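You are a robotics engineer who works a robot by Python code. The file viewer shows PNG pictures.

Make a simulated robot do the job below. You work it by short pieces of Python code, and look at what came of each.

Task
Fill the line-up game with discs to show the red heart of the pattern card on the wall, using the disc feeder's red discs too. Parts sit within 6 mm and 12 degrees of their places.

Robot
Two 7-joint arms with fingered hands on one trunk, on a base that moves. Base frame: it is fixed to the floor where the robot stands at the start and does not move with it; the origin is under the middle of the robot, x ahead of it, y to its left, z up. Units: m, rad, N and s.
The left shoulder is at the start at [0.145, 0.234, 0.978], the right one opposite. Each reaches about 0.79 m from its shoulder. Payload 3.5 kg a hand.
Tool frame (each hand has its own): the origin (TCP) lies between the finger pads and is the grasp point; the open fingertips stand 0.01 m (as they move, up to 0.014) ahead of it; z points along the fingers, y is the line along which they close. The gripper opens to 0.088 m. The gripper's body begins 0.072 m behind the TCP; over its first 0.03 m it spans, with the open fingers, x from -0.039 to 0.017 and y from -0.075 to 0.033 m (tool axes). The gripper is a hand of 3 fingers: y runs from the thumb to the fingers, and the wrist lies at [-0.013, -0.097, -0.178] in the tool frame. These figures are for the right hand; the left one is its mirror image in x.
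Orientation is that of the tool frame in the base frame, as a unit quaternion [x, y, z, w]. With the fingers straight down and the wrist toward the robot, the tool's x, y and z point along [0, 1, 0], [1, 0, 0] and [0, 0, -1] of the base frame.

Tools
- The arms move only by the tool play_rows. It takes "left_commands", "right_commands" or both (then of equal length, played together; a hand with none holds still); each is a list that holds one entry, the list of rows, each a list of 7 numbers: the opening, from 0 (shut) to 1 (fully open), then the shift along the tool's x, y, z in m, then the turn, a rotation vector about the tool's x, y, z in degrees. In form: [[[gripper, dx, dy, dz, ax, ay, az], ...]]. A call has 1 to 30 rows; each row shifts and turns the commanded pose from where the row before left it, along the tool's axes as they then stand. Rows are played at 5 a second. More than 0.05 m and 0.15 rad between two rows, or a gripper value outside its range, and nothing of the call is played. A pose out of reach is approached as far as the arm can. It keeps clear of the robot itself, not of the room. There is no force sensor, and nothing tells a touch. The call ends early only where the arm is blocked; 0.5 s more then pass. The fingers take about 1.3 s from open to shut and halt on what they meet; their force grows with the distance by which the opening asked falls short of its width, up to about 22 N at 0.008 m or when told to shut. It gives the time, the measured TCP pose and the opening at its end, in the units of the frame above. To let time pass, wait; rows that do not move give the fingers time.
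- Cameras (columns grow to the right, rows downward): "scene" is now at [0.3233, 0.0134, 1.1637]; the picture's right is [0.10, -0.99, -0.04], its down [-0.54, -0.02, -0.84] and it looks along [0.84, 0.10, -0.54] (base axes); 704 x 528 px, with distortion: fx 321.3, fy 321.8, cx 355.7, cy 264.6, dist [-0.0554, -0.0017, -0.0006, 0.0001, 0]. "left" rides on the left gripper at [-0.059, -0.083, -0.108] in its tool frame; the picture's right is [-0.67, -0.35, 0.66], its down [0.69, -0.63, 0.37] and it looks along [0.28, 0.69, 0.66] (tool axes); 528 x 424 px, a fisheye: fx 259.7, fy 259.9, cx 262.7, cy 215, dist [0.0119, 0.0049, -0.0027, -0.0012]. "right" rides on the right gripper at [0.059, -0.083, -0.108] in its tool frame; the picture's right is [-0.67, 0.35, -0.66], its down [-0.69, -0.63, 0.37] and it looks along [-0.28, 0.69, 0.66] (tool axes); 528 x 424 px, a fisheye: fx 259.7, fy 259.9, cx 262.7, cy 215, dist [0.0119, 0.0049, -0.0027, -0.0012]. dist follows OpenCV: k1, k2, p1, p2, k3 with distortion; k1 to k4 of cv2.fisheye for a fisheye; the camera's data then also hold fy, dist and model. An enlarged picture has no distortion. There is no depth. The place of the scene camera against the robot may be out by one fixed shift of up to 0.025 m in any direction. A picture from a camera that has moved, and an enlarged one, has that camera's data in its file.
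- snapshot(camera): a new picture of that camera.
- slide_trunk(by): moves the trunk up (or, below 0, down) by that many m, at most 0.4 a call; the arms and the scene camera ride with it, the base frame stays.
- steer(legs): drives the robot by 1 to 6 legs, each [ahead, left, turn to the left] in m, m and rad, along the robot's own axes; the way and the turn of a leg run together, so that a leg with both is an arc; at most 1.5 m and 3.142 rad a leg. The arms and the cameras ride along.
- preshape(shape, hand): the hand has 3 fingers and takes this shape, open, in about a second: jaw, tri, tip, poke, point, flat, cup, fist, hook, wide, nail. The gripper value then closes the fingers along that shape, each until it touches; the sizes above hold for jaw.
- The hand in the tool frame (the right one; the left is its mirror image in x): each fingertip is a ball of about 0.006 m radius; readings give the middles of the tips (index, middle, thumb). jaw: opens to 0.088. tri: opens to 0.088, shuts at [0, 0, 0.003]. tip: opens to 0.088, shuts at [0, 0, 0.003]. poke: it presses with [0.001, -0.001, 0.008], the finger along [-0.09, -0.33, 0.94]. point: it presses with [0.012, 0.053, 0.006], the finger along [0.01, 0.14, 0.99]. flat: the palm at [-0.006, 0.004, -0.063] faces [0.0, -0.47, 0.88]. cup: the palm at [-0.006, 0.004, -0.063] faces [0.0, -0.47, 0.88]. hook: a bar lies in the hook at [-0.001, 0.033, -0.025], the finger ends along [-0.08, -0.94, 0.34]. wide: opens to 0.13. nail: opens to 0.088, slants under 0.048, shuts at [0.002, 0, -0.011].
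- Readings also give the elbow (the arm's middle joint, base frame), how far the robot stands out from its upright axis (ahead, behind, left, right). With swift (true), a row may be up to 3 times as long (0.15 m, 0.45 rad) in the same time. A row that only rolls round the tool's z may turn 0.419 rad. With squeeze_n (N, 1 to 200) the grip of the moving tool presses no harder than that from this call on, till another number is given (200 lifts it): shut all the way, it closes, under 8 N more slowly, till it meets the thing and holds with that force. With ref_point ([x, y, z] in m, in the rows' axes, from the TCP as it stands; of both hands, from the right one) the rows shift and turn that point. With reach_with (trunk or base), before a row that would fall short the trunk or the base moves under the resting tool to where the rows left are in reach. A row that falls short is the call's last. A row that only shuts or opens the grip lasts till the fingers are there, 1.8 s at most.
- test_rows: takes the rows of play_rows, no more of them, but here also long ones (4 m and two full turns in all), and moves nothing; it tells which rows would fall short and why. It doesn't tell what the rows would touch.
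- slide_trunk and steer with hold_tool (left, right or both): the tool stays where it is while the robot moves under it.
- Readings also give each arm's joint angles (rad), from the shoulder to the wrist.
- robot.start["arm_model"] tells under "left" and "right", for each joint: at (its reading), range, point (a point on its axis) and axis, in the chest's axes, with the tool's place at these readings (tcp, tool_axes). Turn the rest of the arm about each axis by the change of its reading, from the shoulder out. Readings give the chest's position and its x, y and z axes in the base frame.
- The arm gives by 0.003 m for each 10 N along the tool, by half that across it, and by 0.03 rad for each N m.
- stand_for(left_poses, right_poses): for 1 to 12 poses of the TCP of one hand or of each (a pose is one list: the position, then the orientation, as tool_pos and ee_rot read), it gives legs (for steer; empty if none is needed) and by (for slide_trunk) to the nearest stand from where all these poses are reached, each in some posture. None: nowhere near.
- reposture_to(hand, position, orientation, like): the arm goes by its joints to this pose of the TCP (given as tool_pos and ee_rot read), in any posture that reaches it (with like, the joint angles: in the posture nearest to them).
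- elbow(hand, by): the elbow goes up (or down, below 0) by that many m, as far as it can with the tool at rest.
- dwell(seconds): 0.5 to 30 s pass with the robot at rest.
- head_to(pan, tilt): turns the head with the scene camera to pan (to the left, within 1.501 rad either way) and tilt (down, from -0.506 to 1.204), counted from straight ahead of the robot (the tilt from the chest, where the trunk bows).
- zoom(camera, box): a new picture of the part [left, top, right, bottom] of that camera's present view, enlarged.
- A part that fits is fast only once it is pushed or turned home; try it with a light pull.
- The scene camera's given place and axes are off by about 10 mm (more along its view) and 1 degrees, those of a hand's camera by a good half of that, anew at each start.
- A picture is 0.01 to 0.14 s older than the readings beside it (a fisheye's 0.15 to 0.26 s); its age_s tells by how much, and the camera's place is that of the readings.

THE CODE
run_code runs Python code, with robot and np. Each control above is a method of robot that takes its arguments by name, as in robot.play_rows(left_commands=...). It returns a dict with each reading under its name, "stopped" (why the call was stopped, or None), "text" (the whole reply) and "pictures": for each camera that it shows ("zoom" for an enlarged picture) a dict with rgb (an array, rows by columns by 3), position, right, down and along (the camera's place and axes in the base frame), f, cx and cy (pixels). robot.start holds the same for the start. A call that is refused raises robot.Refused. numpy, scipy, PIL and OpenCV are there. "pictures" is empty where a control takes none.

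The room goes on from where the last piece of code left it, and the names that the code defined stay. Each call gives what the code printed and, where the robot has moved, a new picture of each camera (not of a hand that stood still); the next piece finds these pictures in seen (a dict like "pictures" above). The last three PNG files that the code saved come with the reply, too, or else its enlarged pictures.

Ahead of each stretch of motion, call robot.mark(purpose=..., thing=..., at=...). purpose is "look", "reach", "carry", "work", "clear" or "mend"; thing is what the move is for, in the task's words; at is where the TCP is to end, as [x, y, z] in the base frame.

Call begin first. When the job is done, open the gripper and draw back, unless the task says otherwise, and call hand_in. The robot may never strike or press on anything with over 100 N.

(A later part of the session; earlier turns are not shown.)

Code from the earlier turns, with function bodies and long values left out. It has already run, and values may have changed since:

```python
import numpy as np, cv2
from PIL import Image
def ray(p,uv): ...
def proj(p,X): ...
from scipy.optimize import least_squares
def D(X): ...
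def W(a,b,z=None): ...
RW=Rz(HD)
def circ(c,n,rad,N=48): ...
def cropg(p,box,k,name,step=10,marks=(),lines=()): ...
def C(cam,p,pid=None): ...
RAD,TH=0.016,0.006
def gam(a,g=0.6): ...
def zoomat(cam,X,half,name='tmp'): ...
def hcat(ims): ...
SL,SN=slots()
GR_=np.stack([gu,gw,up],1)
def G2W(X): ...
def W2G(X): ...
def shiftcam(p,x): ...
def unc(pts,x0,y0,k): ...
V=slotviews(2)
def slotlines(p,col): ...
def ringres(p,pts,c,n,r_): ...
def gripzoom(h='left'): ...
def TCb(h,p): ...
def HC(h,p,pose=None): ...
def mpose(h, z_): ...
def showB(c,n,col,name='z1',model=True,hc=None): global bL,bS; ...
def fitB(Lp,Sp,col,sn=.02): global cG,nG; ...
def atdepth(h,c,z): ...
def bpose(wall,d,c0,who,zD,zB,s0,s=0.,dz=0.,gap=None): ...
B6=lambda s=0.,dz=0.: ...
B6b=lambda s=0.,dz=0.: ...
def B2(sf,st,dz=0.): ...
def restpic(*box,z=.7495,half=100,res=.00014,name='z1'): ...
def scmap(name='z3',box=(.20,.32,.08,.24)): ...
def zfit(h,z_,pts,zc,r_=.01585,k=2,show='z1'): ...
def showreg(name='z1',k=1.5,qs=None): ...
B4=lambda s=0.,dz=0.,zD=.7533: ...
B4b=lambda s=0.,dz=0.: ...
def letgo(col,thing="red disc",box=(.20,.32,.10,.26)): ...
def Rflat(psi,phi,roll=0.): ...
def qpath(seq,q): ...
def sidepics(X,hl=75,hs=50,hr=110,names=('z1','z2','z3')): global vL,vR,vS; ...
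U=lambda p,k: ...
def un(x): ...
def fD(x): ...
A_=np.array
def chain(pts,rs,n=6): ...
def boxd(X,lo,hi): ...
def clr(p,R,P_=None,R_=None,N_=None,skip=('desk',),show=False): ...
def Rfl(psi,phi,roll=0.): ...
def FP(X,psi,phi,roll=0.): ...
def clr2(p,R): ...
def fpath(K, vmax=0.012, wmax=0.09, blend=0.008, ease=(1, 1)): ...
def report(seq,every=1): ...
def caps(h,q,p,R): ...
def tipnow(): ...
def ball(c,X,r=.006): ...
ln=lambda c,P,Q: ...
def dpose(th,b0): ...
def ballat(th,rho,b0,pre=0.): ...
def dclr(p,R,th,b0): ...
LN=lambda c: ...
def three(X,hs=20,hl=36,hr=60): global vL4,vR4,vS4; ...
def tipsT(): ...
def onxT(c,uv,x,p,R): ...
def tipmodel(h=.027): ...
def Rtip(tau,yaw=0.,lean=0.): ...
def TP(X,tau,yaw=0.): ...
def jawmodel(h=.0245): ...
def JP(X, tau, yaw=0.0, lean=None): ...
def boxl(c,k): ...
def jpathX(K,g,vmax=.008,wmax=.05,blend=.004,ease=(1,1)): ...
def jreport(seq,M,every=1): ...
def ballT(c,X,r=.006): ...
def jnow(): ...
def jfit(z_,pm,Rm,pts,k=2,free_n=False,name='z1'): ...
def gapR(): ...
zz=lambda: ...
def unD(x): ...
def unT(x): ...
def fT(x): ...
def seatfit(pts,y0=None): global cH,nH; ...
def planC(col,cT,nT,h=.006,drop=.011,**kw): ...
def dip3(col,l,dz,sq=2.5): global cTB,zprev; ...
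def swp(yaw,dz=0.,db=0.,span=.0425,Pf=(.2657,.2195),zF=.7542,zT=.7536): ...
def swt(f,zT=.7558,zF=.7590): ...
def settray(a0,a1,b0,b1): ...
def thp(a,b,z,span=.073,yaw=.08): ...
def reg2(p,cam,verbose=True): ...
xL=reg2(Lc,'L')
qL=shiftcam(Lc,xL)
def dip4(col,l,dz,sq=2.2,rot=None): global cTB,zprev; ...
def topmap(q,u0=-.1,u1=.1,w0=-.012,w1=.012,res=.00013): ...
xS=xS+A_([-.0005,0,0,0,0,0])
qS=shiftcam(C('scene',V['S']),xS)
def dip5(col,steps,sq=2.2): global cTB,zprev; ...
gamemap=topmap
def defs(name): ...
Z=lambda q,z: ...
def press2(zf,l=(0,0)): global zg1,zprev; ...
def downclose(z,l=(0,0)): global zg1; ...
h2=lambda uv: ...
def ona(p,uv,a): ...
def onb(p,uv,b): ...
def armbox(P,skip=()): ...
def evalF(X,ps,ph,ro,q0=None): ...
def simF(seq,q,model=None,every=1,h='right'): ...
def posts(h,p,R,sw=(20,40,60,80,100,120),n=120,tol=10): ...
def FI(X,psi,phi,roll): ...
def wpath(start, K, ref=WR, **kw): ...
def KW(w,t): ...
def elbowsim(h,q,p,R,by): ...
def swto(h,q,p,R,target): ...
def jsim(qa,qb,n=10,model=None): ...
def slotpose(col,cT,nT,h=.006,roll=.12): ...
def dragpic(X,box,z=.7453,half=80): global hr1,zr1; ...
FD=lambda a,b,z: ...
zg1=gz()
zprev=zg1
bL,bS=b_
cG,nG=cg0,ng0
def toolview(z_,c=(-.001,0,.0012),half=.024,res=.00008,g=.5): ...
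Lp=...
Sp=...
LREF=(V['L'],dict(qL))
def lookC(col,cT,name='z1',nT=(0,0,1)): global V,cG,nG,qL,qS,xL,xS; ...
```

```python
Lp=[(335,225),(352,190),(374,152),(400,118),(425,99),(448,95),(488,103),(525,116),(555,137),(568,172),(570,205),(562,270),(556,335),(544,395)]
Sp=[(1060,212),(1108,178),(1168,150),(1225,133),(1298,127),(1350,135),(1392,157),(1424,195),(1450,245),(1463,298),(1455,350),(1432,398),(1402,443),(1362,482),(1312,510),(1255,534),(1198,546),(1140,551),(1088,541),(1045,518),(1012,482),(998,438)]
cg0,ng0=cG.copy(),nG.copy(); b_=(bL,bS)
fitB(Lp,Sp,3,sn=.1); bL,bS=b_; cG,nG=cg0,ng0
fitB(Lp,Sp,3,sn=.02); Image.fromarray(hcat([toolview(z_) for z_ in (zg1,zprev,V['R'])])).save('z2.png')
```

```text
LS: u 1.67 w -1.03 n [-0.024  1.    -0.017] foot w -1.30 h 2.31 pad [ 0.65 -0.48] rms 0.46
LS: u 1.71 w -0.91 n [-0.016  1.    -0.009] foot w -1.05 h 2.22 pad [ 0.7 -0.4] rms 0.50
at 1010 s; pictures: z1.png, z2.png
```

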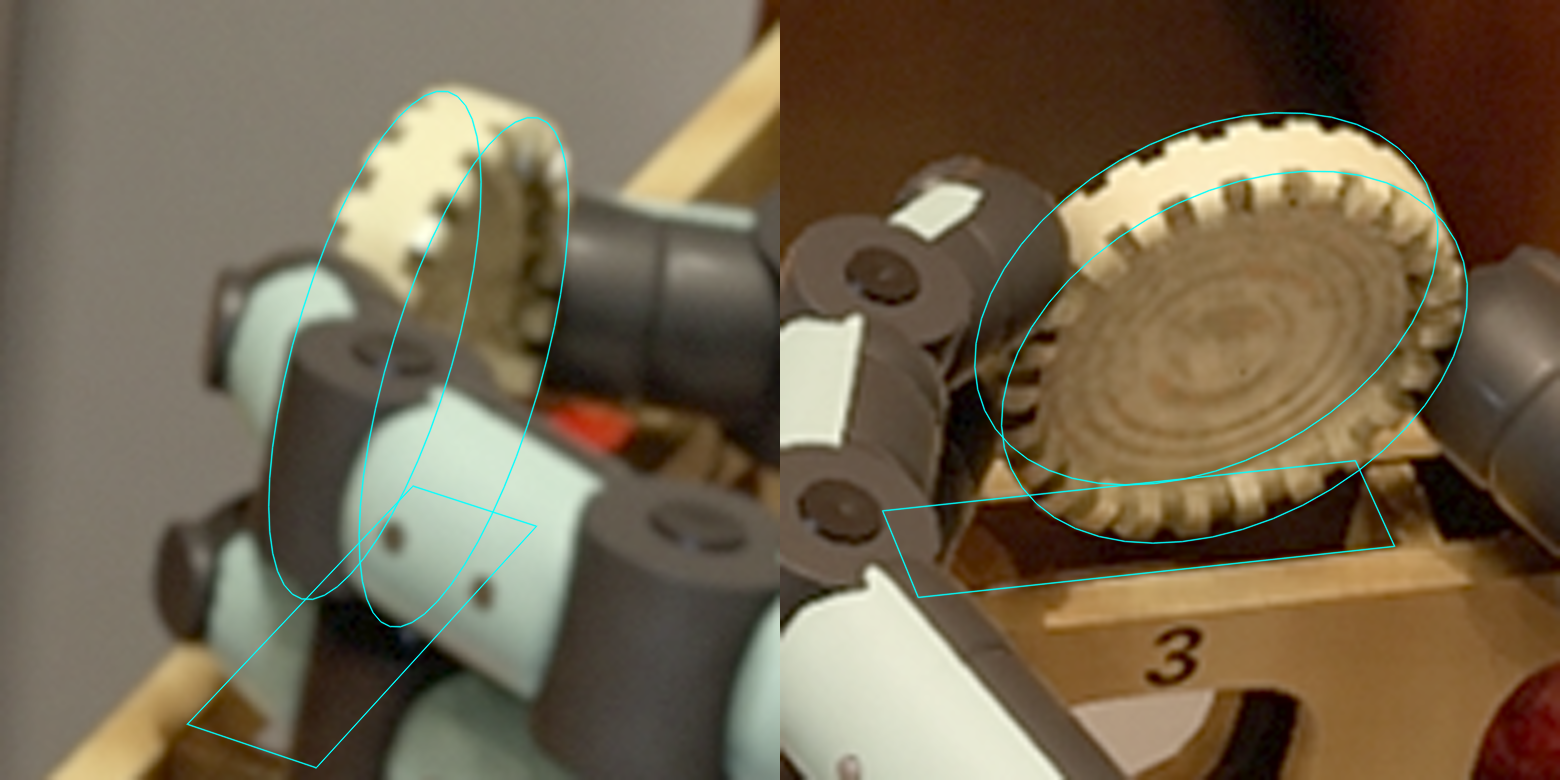

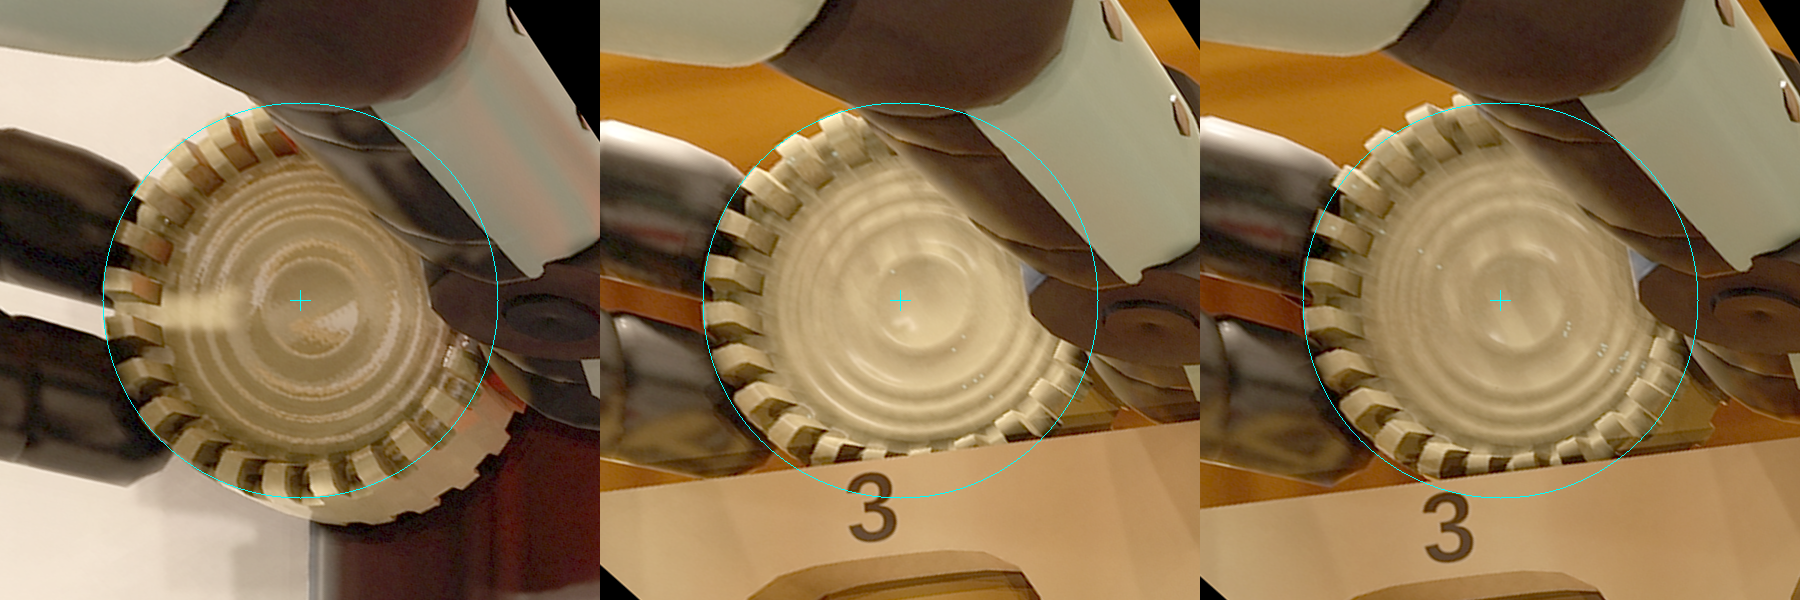

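```python
dip5(3,[(.6,.4,-.3),(.8,.8,-.8),(.8,.8,-1.0)])
```

```text
right t=1011.2 [0.3905 0.175  0.9383] err [ 2.  -3.7 -2.4] open 0.0284 tips [0.0045, 0.0204, 0.0029] [0.0009, -0.0216, 0.0029] q [ 0.55  0.81 -0.68  1.37  0.11  0.47 -0.92]
S [-0.84  0.16 -1.77  0.33] score 149
by pose: u 1.70 w 0.42 h 0.32 [-0.001  1.     0.   ]
[[0.0045, 0.0204, 0.0029], [-0.0103, 0.0199, 0.0027], [0.0009, -0.0216, 0.0029]] (array([ 2.6, -2.4, -4.4]), array([-0.0072, -0.0014,  0.0014]))
at 1011 s; pictures: scene, z1.png, z3.png, z2.png
```

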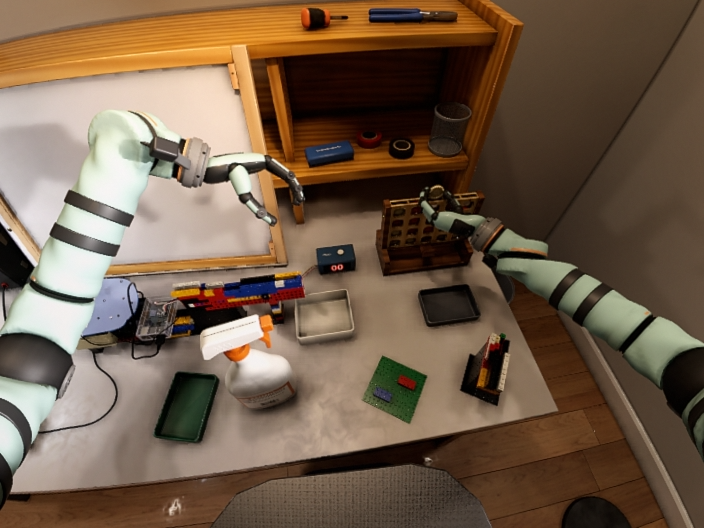

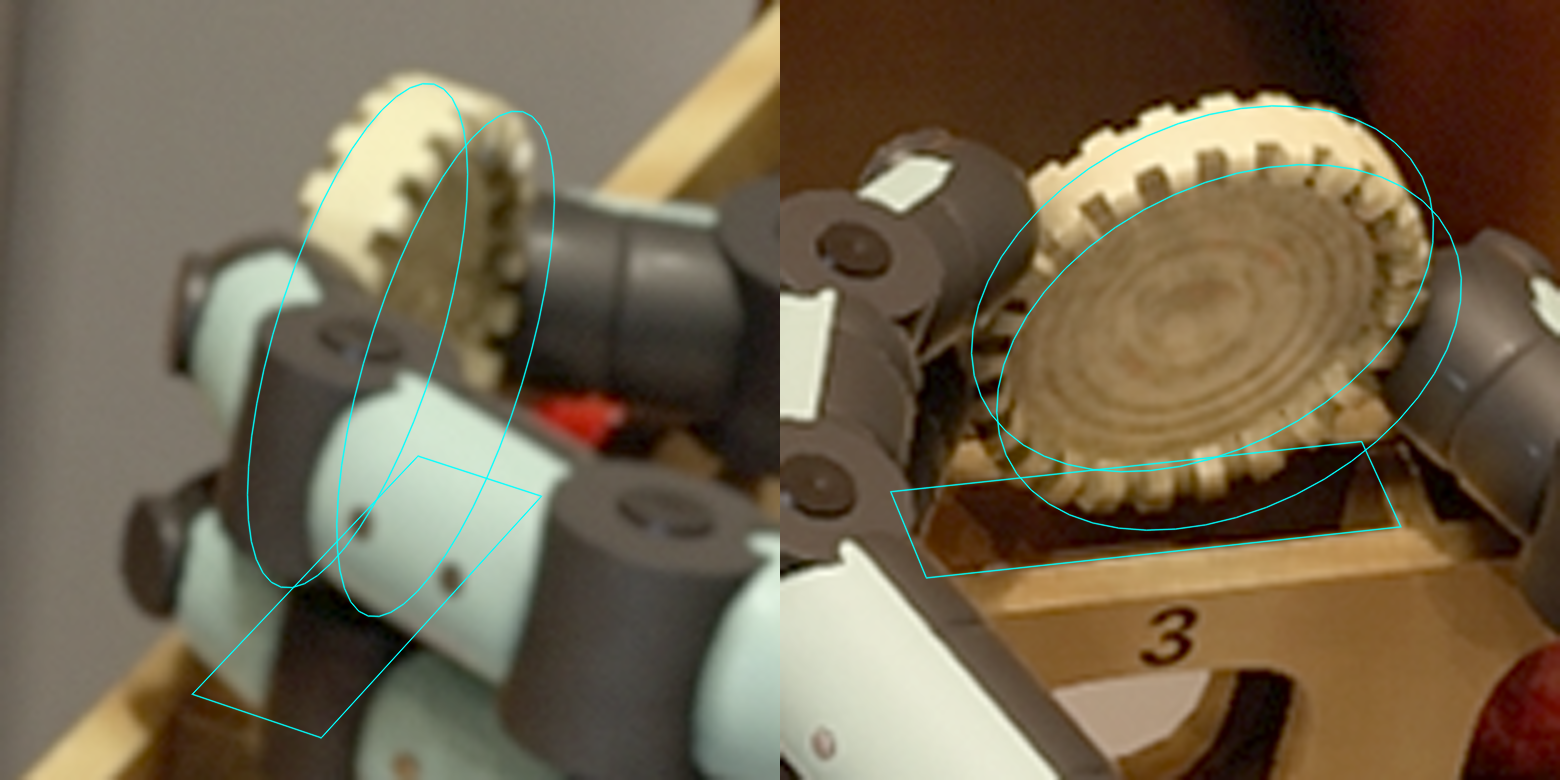

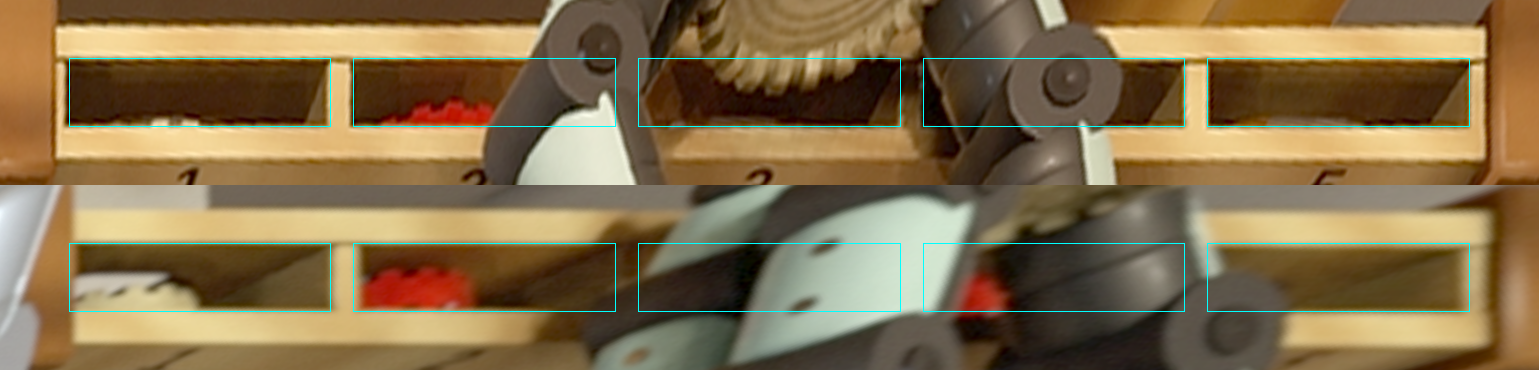

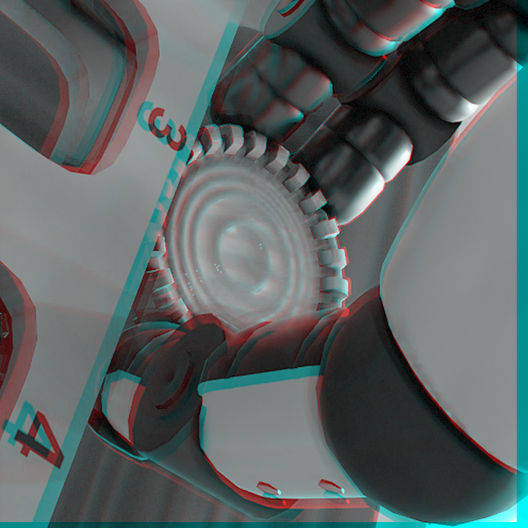

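```python
Lp=[(299,205),(312,172),(335,132),(360,98),(388,77),(415,72),(452,81),(490,94),(520,115),(534,150),(535,185),(528,250),(520,315),(505,380)]
Sp=[(1030,175),(1078,143),(1135,115),(1192,99),(1262,93),(1318,101),(1360,124),(1392,160),(1418,210),(1430,262),(1422,315),(1398,362),(1368,405),(1328,443),(1280,473),(1222,496),(1165,508),(1108,512),(1058,503),(1014,480),(982,444),(968,400)]
cg0,ng0=cG.copy(),nG.copy(); b_=(bL,bS)
fitB(Lp,Sp,3,sn=.1); bL,bS=b_; cG,nG=cg0,ng0
fitB(Lp,Sp,3,sn=.02); Image.fromarray(hcat([toolview(z_) for z_ in (zg1,zprev,V['R'])])).save('z2.png')
```

```text
LS: u -0.35 w 0.83 n [-0.016  1.    -0.008] foot w 0.70 h 1.66 pad [ 0.37 -0.49] rms 0.36
LS: u -0.34 w 0.86 n [-0.012  1.    -0.006] foot w 0.77 h 1.64 pad [ 0.36 -0.48] rms 0.38
at 1011 s; pictures: z1.png, z2.png
```

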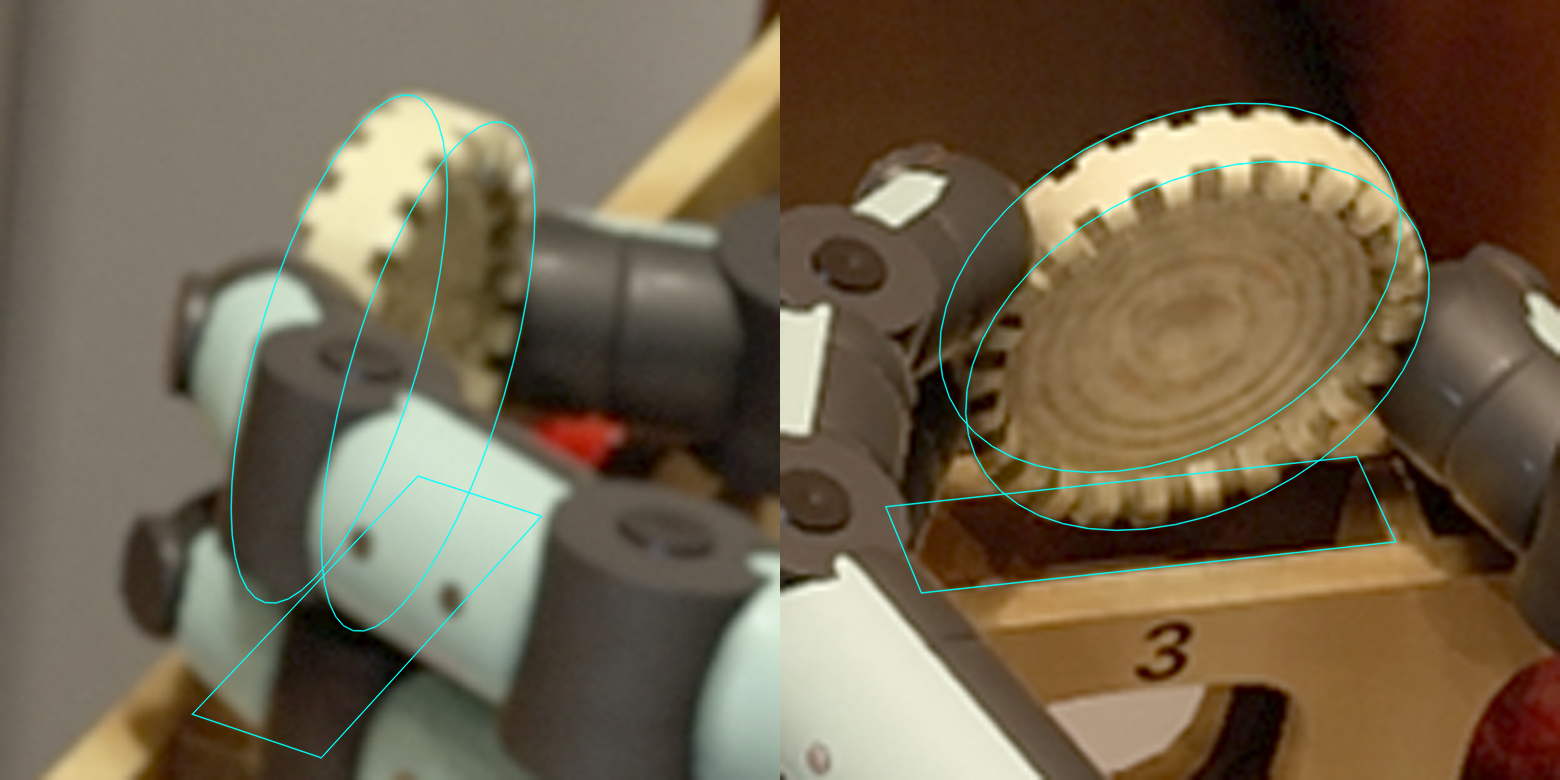

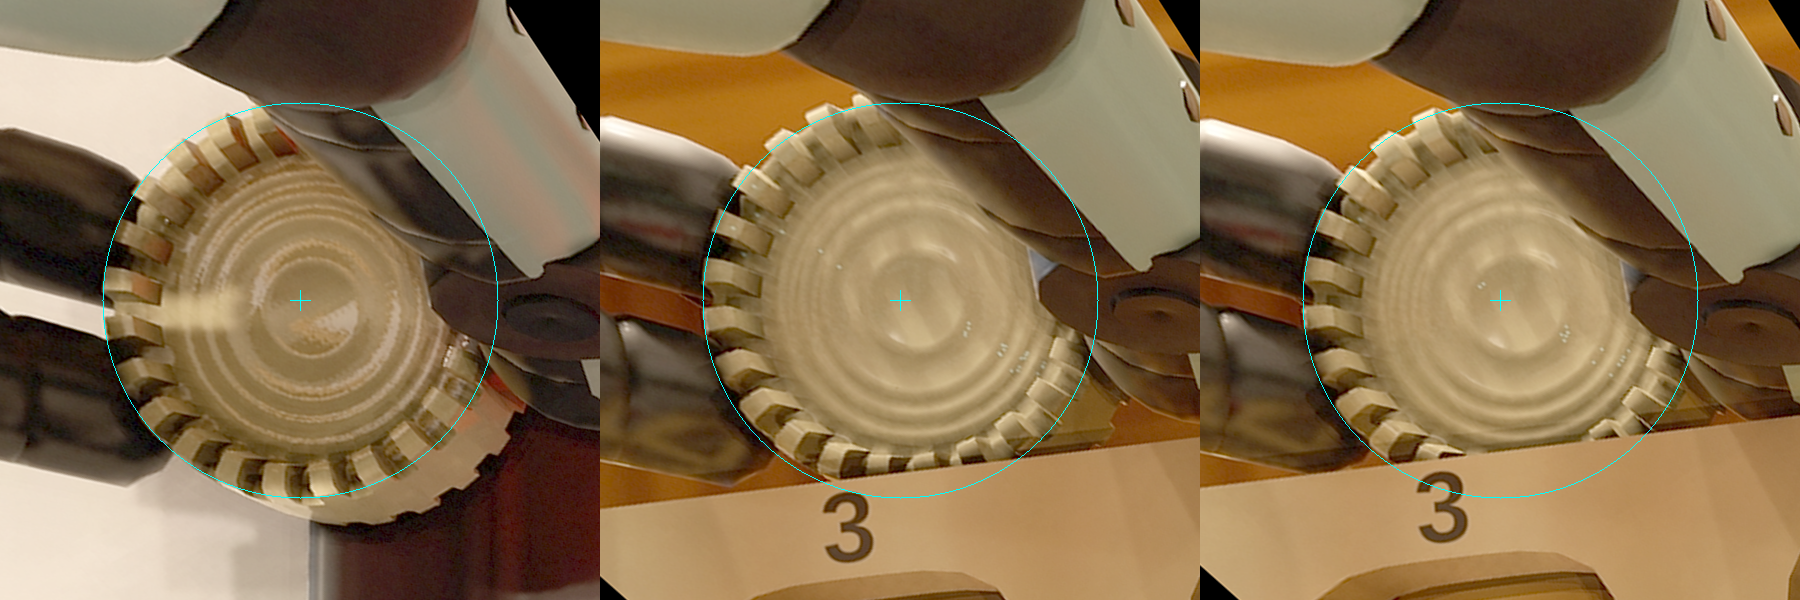

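```python
dip5(3,[(-.7,0,-.5),(-.8,0,-1.4),(-.8,0,-2.2),(-.8,0,-2.7)])
```

```text
right t=1012.5 [0.3891 0.178  0.9351] err [ 1.5 -0.8 -2.9] open 0.0277 tips [0.005, 0.0191, 0.0028] [0.0003, -0.0208, 0.0032] q [ 0.54  0.8  -0.68  1.37  0.1   0.48 -0.92]
S [-0.35 -0.13 -1.96  1.23] score 142
by pose: u -1.90 w -0.31 h -1.82 [-0.001  1.    -0.   ]
[[0.005, 0.0191, 0.0028], [-0.0103, 0.0199, 0.0027], [0.0003, -0.0208, 0.0032]] (array([ 2.4, -2.3, -5.4]), array([-0.0073, -0.0003,  0.0012]))
at 1013 s; pictures: scene, right, z1.png, z3.png, z2.png
```

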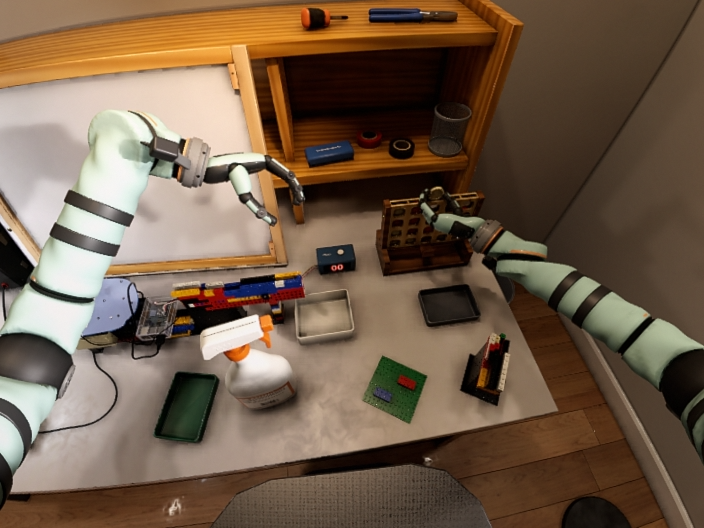

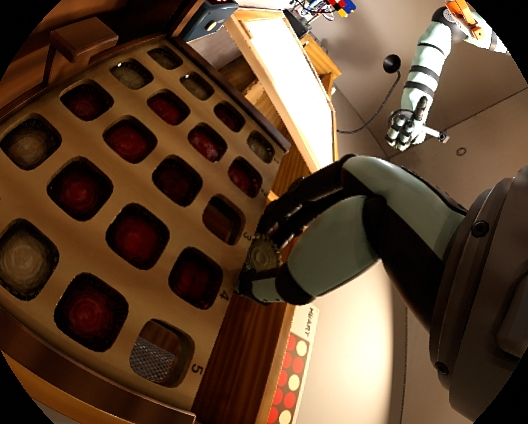

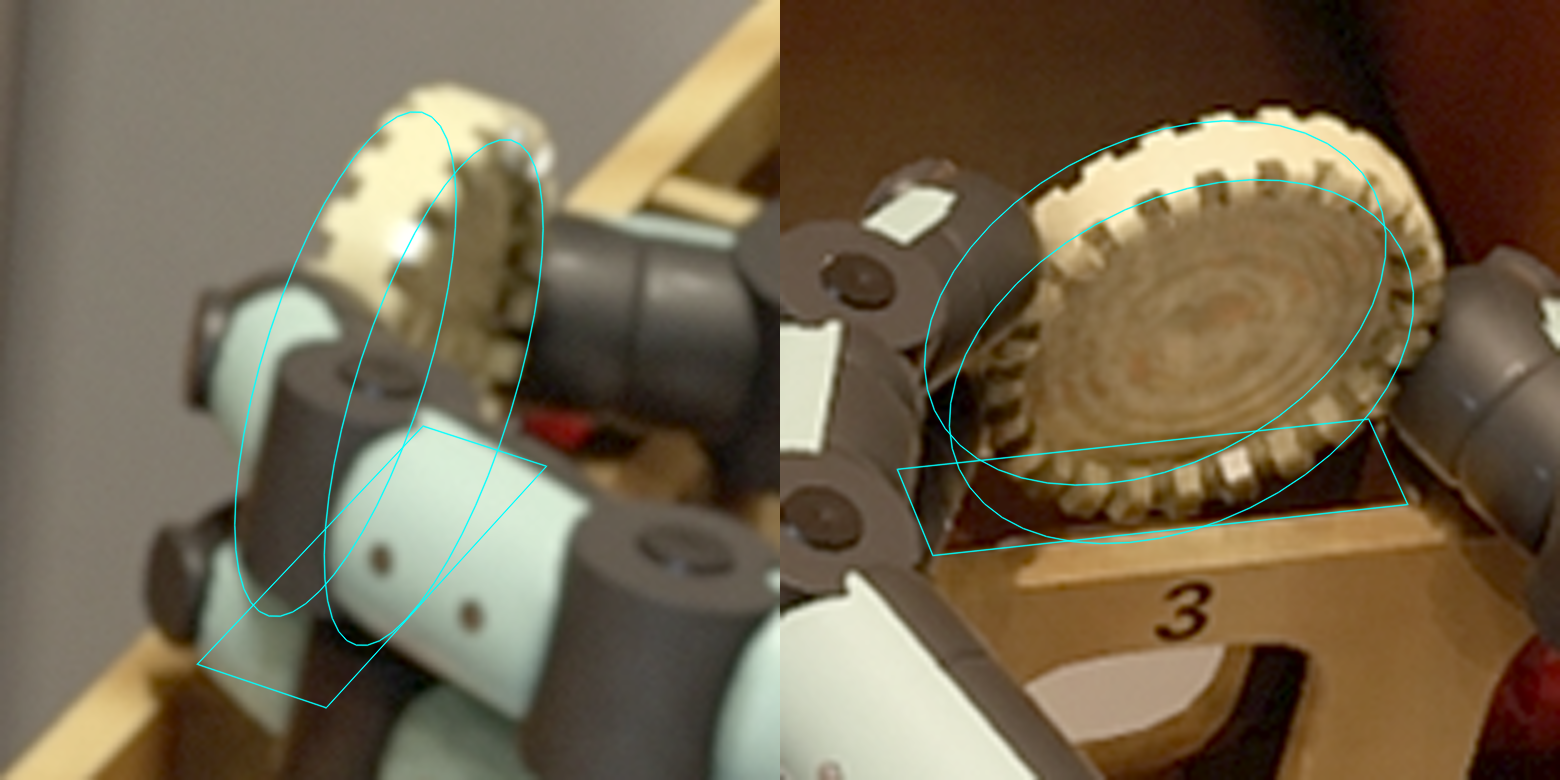

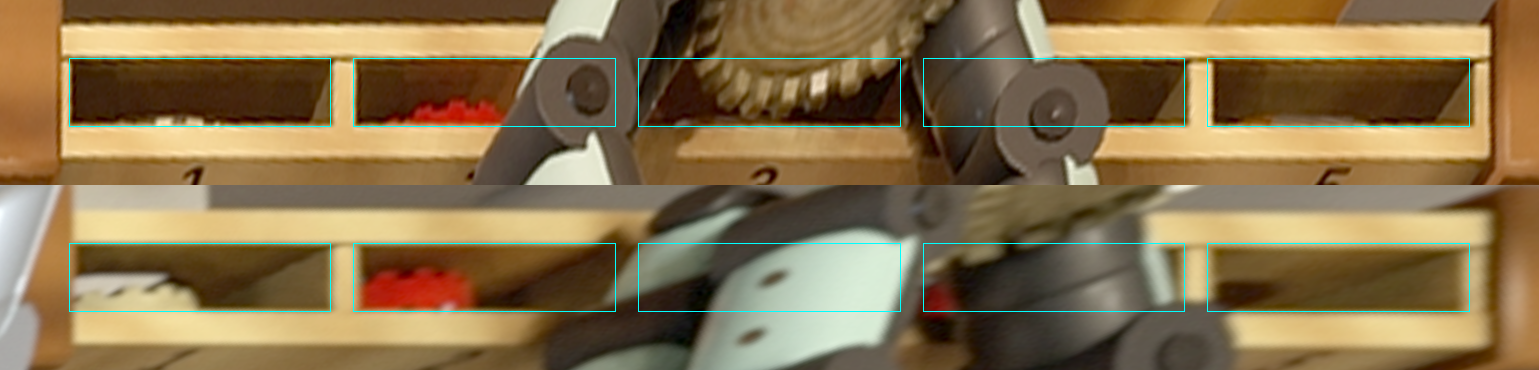

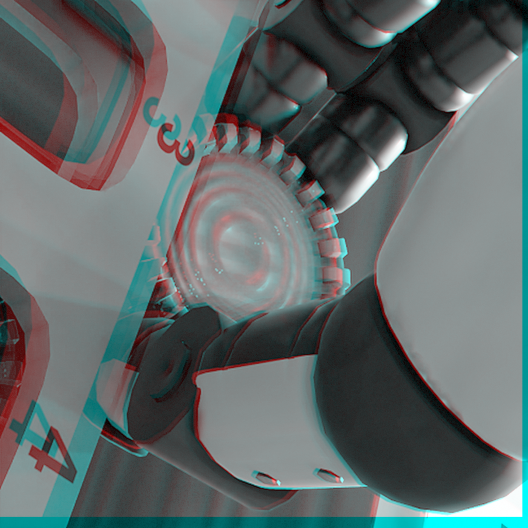

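```python
Lp=[(316,222),(334,185),(357,148),(386,112),(418,89),(445,83),(482,90),(518,103),(545,124),(556,158),(554,195),(545,260),(532,325),(515,390)]
Sp=[(1032,203),(1080,165),(1140,135),(1200,116),(1270,107),(1328,114),(1372,136),(1405,170),(1432,218),(1445,270),(1438,322),(1415,372),(1385,415),(1345,453),(1296,484),(1240,506),(1182,519),(1125,524),(1073,515),(1028,492),(995,456),(980,412)]
cg0,ng0=cG.copy(),nG.copy(); b_=(bL,bS)
fitB(Lp,Sp,3,sn=.1); Image.fromarray(hcat([toolview(z_) for z_ in (zg1,zprev,V['R'])])).save('z2.png')
```

```text
LS: u 0.45 w -0.04 n [-0.011  1.     0.021] foot w 0.30 h -0.87 pad [ 0.11 -0.14] rms 0.42
at 1013 s; pictures: z1.png, z2.png
```

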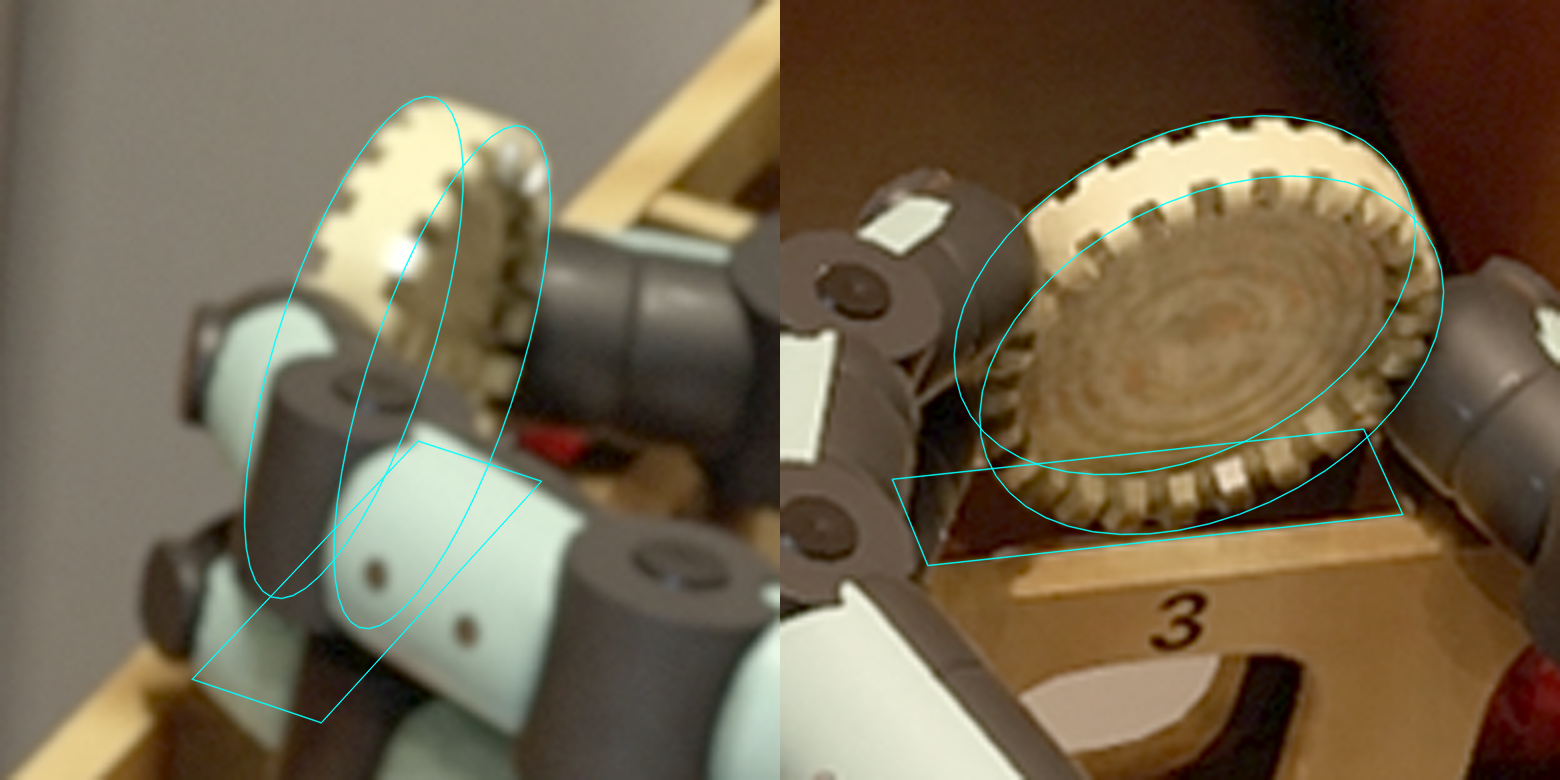

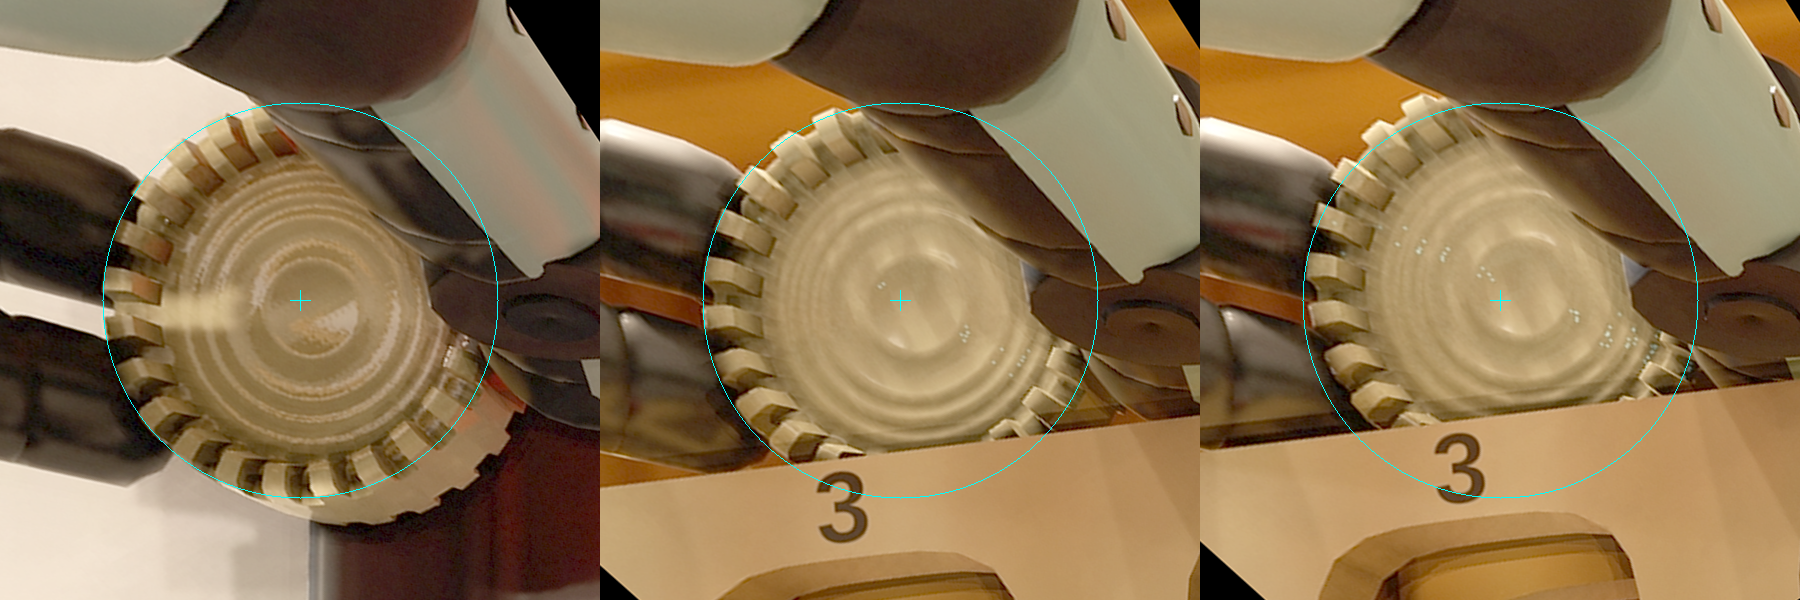

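```python
Image.fromarray(cropg(dict(rgb=gam(V['R']['rgb'],.5)),(0,0,528,528),2,None)).save('z1.png'); Image.fromarray(cropg(dict(rgb=gam(zprev['rgb'],.5)),(0,0,528,528),2,None)).save('z2.png'); print(RAD,TH)
```

```text
0.016 0.006
at 1013 s; pictures: z1.png, z2.png
```

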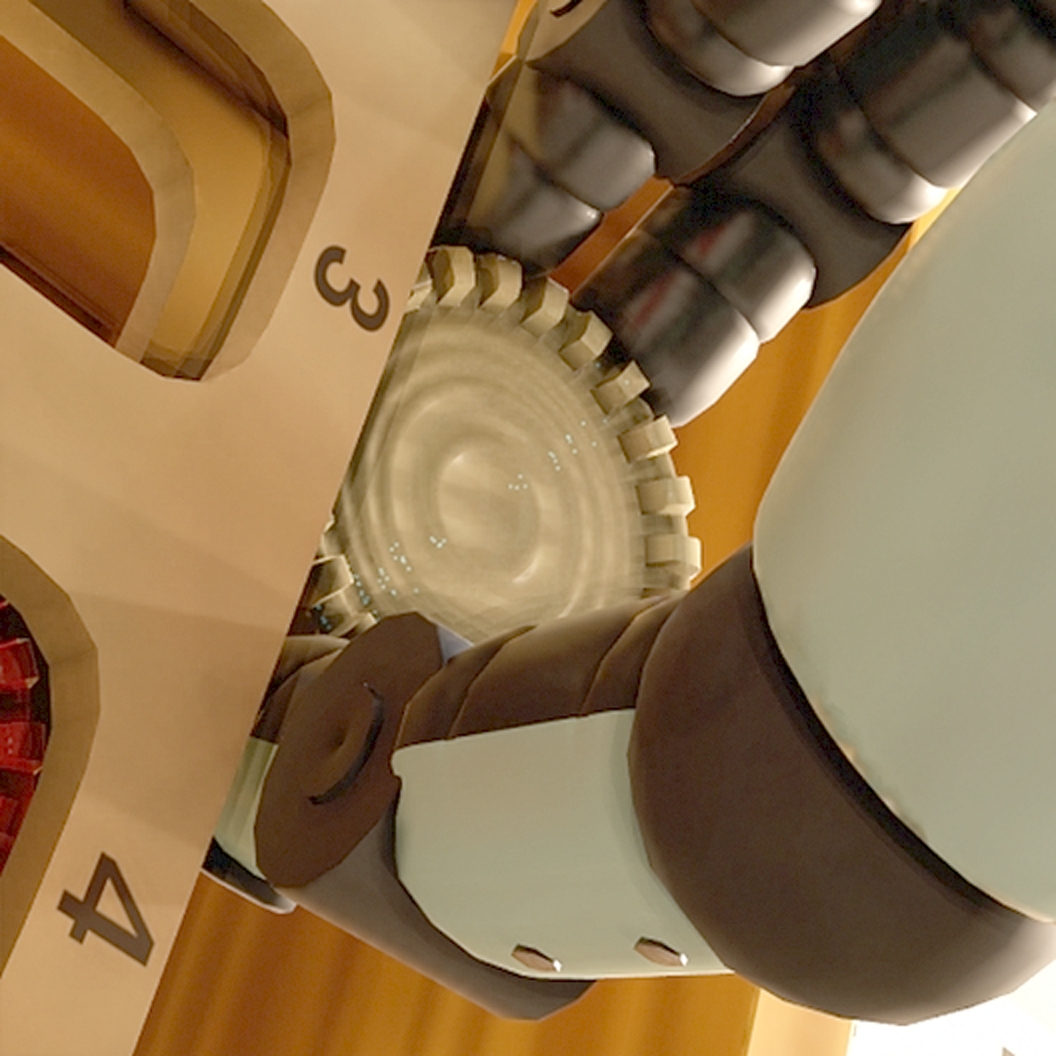

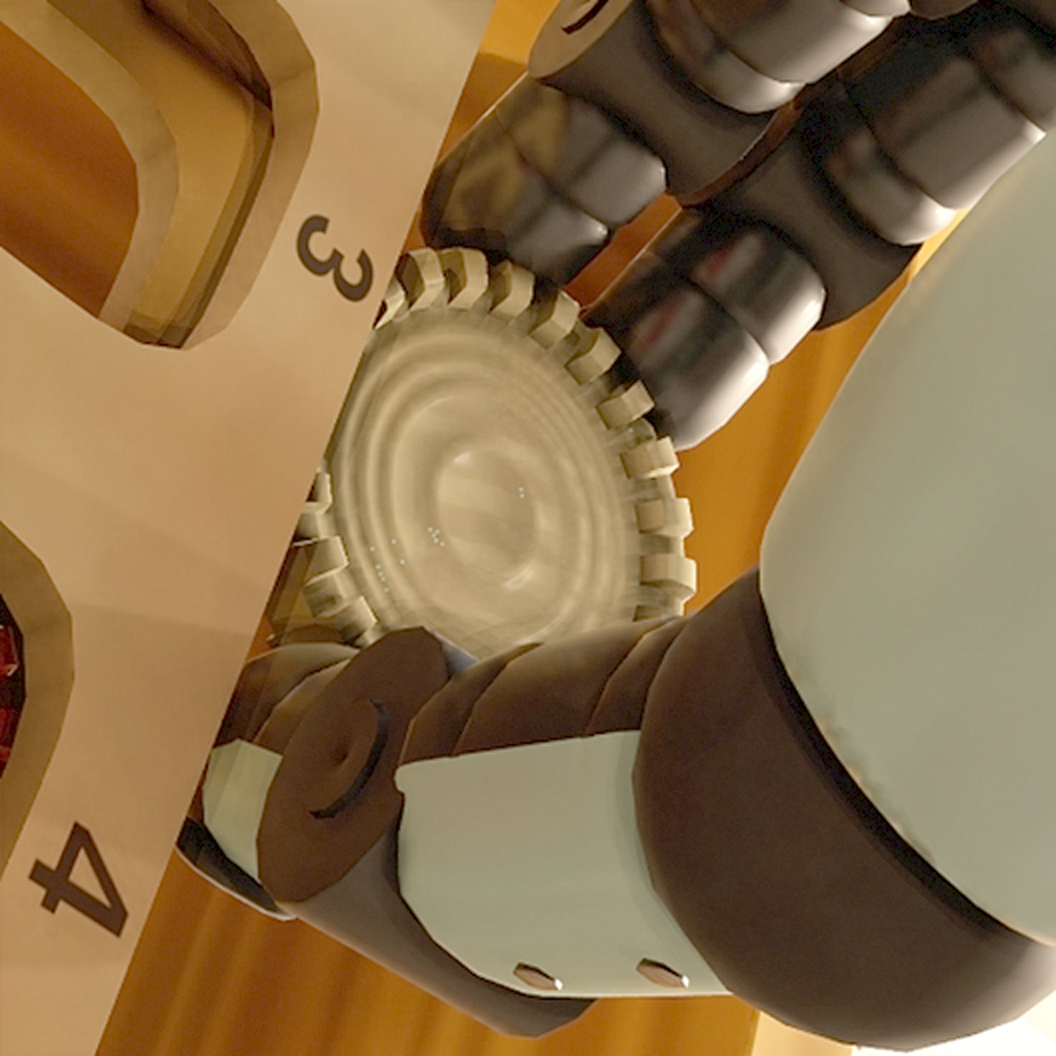

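```python
def rview(z_,ring,edge,cg,ng,name=None,we=-.0085):
    # plane through the hand camera and the frame's front top edge; distance of the disc's front-face centre from it
    pm,Rm=mpose('right',z_); q=HC('right',z_,(pm,Rm)); d1,d2=[ray(q,uv)[1] for uv in unc(edge,0,0,2)]; m=np.cross(d1,d2); m/=np.linalg.norm(m); m*=np.sign(m[2])
    n=GR_@ng; cf=G2W(cg)-n*.003; r0=cf-q['position']; L=np.linalg.norm(r0); e1=np.cross(r0,[0,0,1.]); e1/=np.linalg.norm(e1); e2=np.cross(r0/L,e1)
    so=least_squares(lambda x:ringres(q,unc(ring,0,0,2),cf+x[0]*e1+x[1]*e2,n,.01585),[0,0],x_scale=1e-3,loss='soft_l1'); c2=cf+so.x[0]*e1+so.x[1]*e2
    d=(c2-q['position'])@m; mg=m@GR_; d0=mg[1]*(cg[1]-.003*ng[1]-we)+mg[2]*(cg[2]-.003*ng[2])
    print('plane normal',np.round(mg,3),'d seen %.2f, by two-view fit %.2f'%(d*1e3,d0*1e3),'rms %.2f'%np.sqrt((so.fun**2).mean()))
    # slide along the scene camera's ray until the hand camera agrees
    rs_=(G2W(cg)-qS['position'])@GR_; rs_/=np.linalg.norm(rs_); t=(d-d0)/(mg[1]*rs_[1]+mg[2]*rs_[2]); c3=cg+t*rs_
    print('scene+hand: u %.2f w %.2f foot w %.2f h %.2f'%(c3[0]*1e3,c3[1]*1e3,(c3[1]+RAD*ng[2])*1e3,(c3[2]-RAD)*1e3))
    if name: Image.fromarray(cropg(dict(rgb=gam(z_['rgb'],.5)),(0,0,528,528),2,None,lines=[proj(q,circ(c2,n,.01585,90))])).save(name+'.png')
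rview(V['R'],[(468,248),(520,262),(567,292),(610,333),(648,385),(676,440),(693,500),(700,560),(320,590),(338,630)],[(517,0),(134,1055)],cG,nG,'z1')
rview(zprev,[(432,250),(483,254),(531,274),(578,304),(620,349),(653,402),(678,458),(692,520),(696,580),(302,515),(308,578)],[(495,0),(97,1055)],A_([-.00035,.00083,RAD+.00166]),A_([-.016,1,-.008]),'z2')
```

```text
plane normal [-0.004 -0.517  0.856] d seen 9.74, by two-view fit 10.08 rms 0.80
scene+hand: u 0.58 w 0.22 foot w 0.56 h -1.11
plane normal [-0.004 -0.5    0.866] d seen 11.44, by two-view fit 12.15 rms 2.24
scene+hand: u -0.08 w 1.38 foot w 1.25 h 1.15
at 1013 s; pictures: z1.png, z2.png
```

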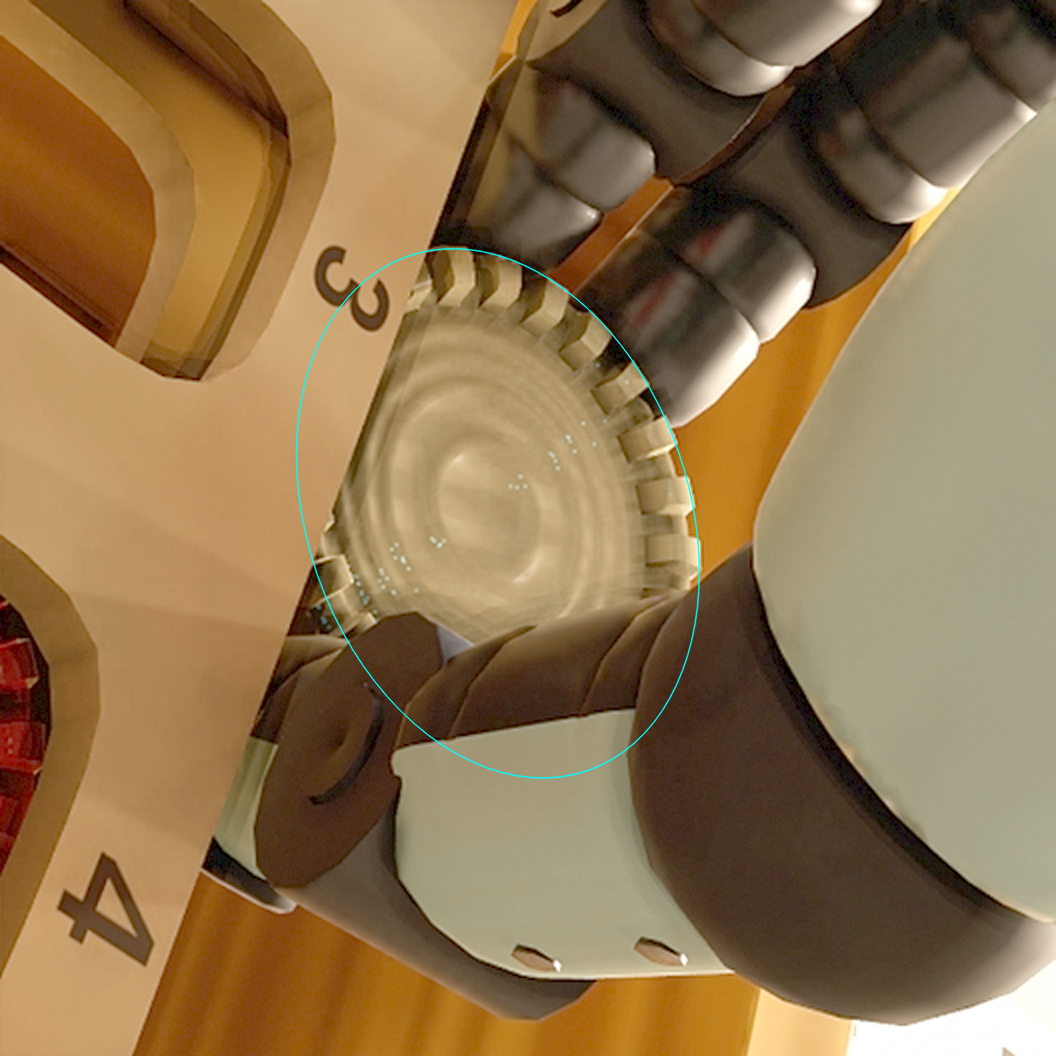

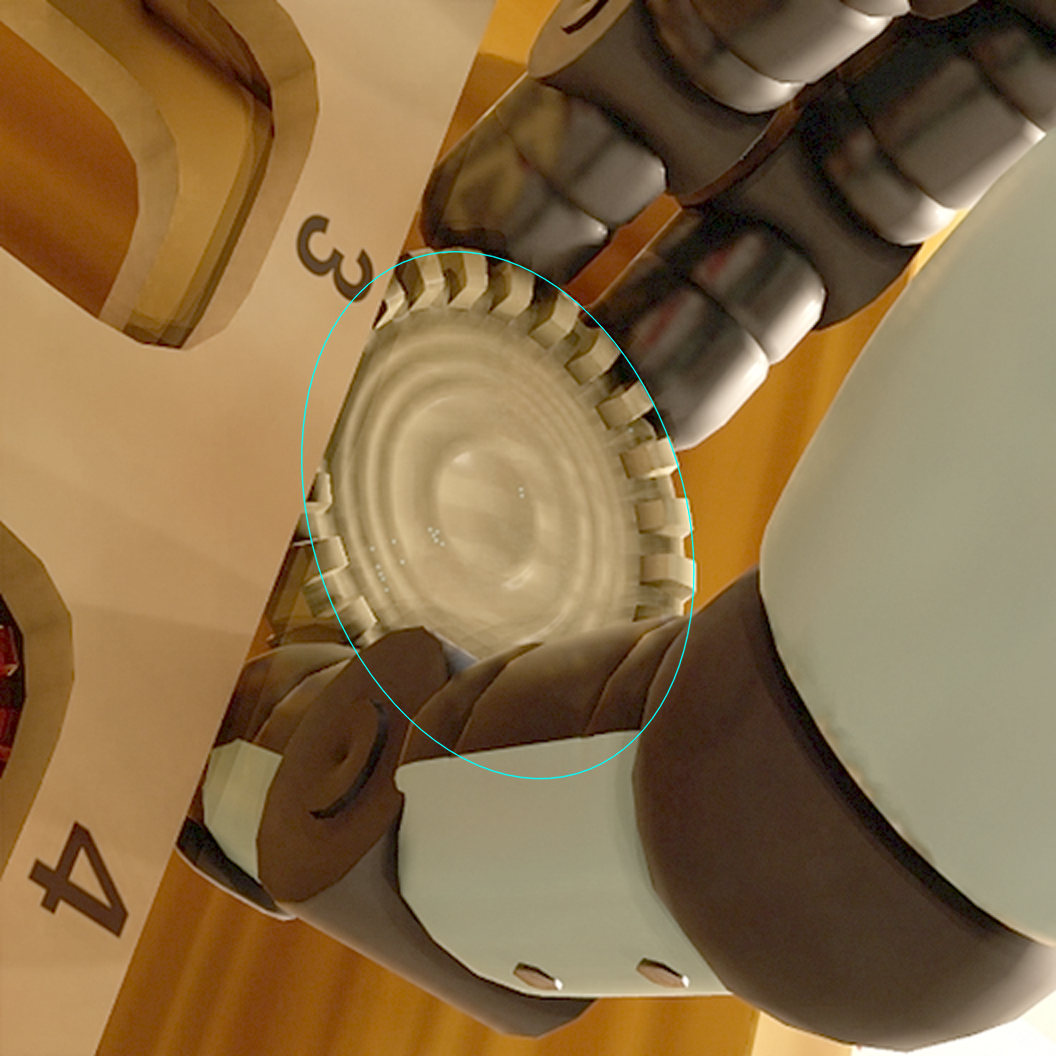

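```python
dip5(3,[(0,0,.8),(-.6,0,1.1),(-.9,0,1.0)])
Image.fromarray(cropg(dict(rgb=gam(V['R']['rgb'],.5)),(0,0,528,528),2,None)).save('z3.png'); Image.fromarray(hcat([toolview(z_) for z_ in (zprev,V['R'])])).save('z2.png')
```

```text
right t=1014.1 [0.3891 0.1776 0.9365] err [ 2.4 -1.1 -2.5] open 0.0277 tips [0.005, 0.0191, 0.0028] [0.0003, -0.0208, 0.0032] q [ 0.54  0.81 -0.68  1.38  0.1   0.47 -0.92]
S [-0.09 -0.09 -1.62  1.23] score 148
by pose: u 0.62 w 0.12 h 1.65 [-0.002  1.     0.   ]
[[0.005, 0.0191, 0.0028], [-0.0103, 0.0199, 0.0027], [0.0003, -0.0208, 0.0032]] (array([ 3.6, -2.3, -2.8]), array([-0.0068, -0.0002,  0.0017]))
at 1014 s; pictures: scene, z1.png, z3.png, z2.png
```

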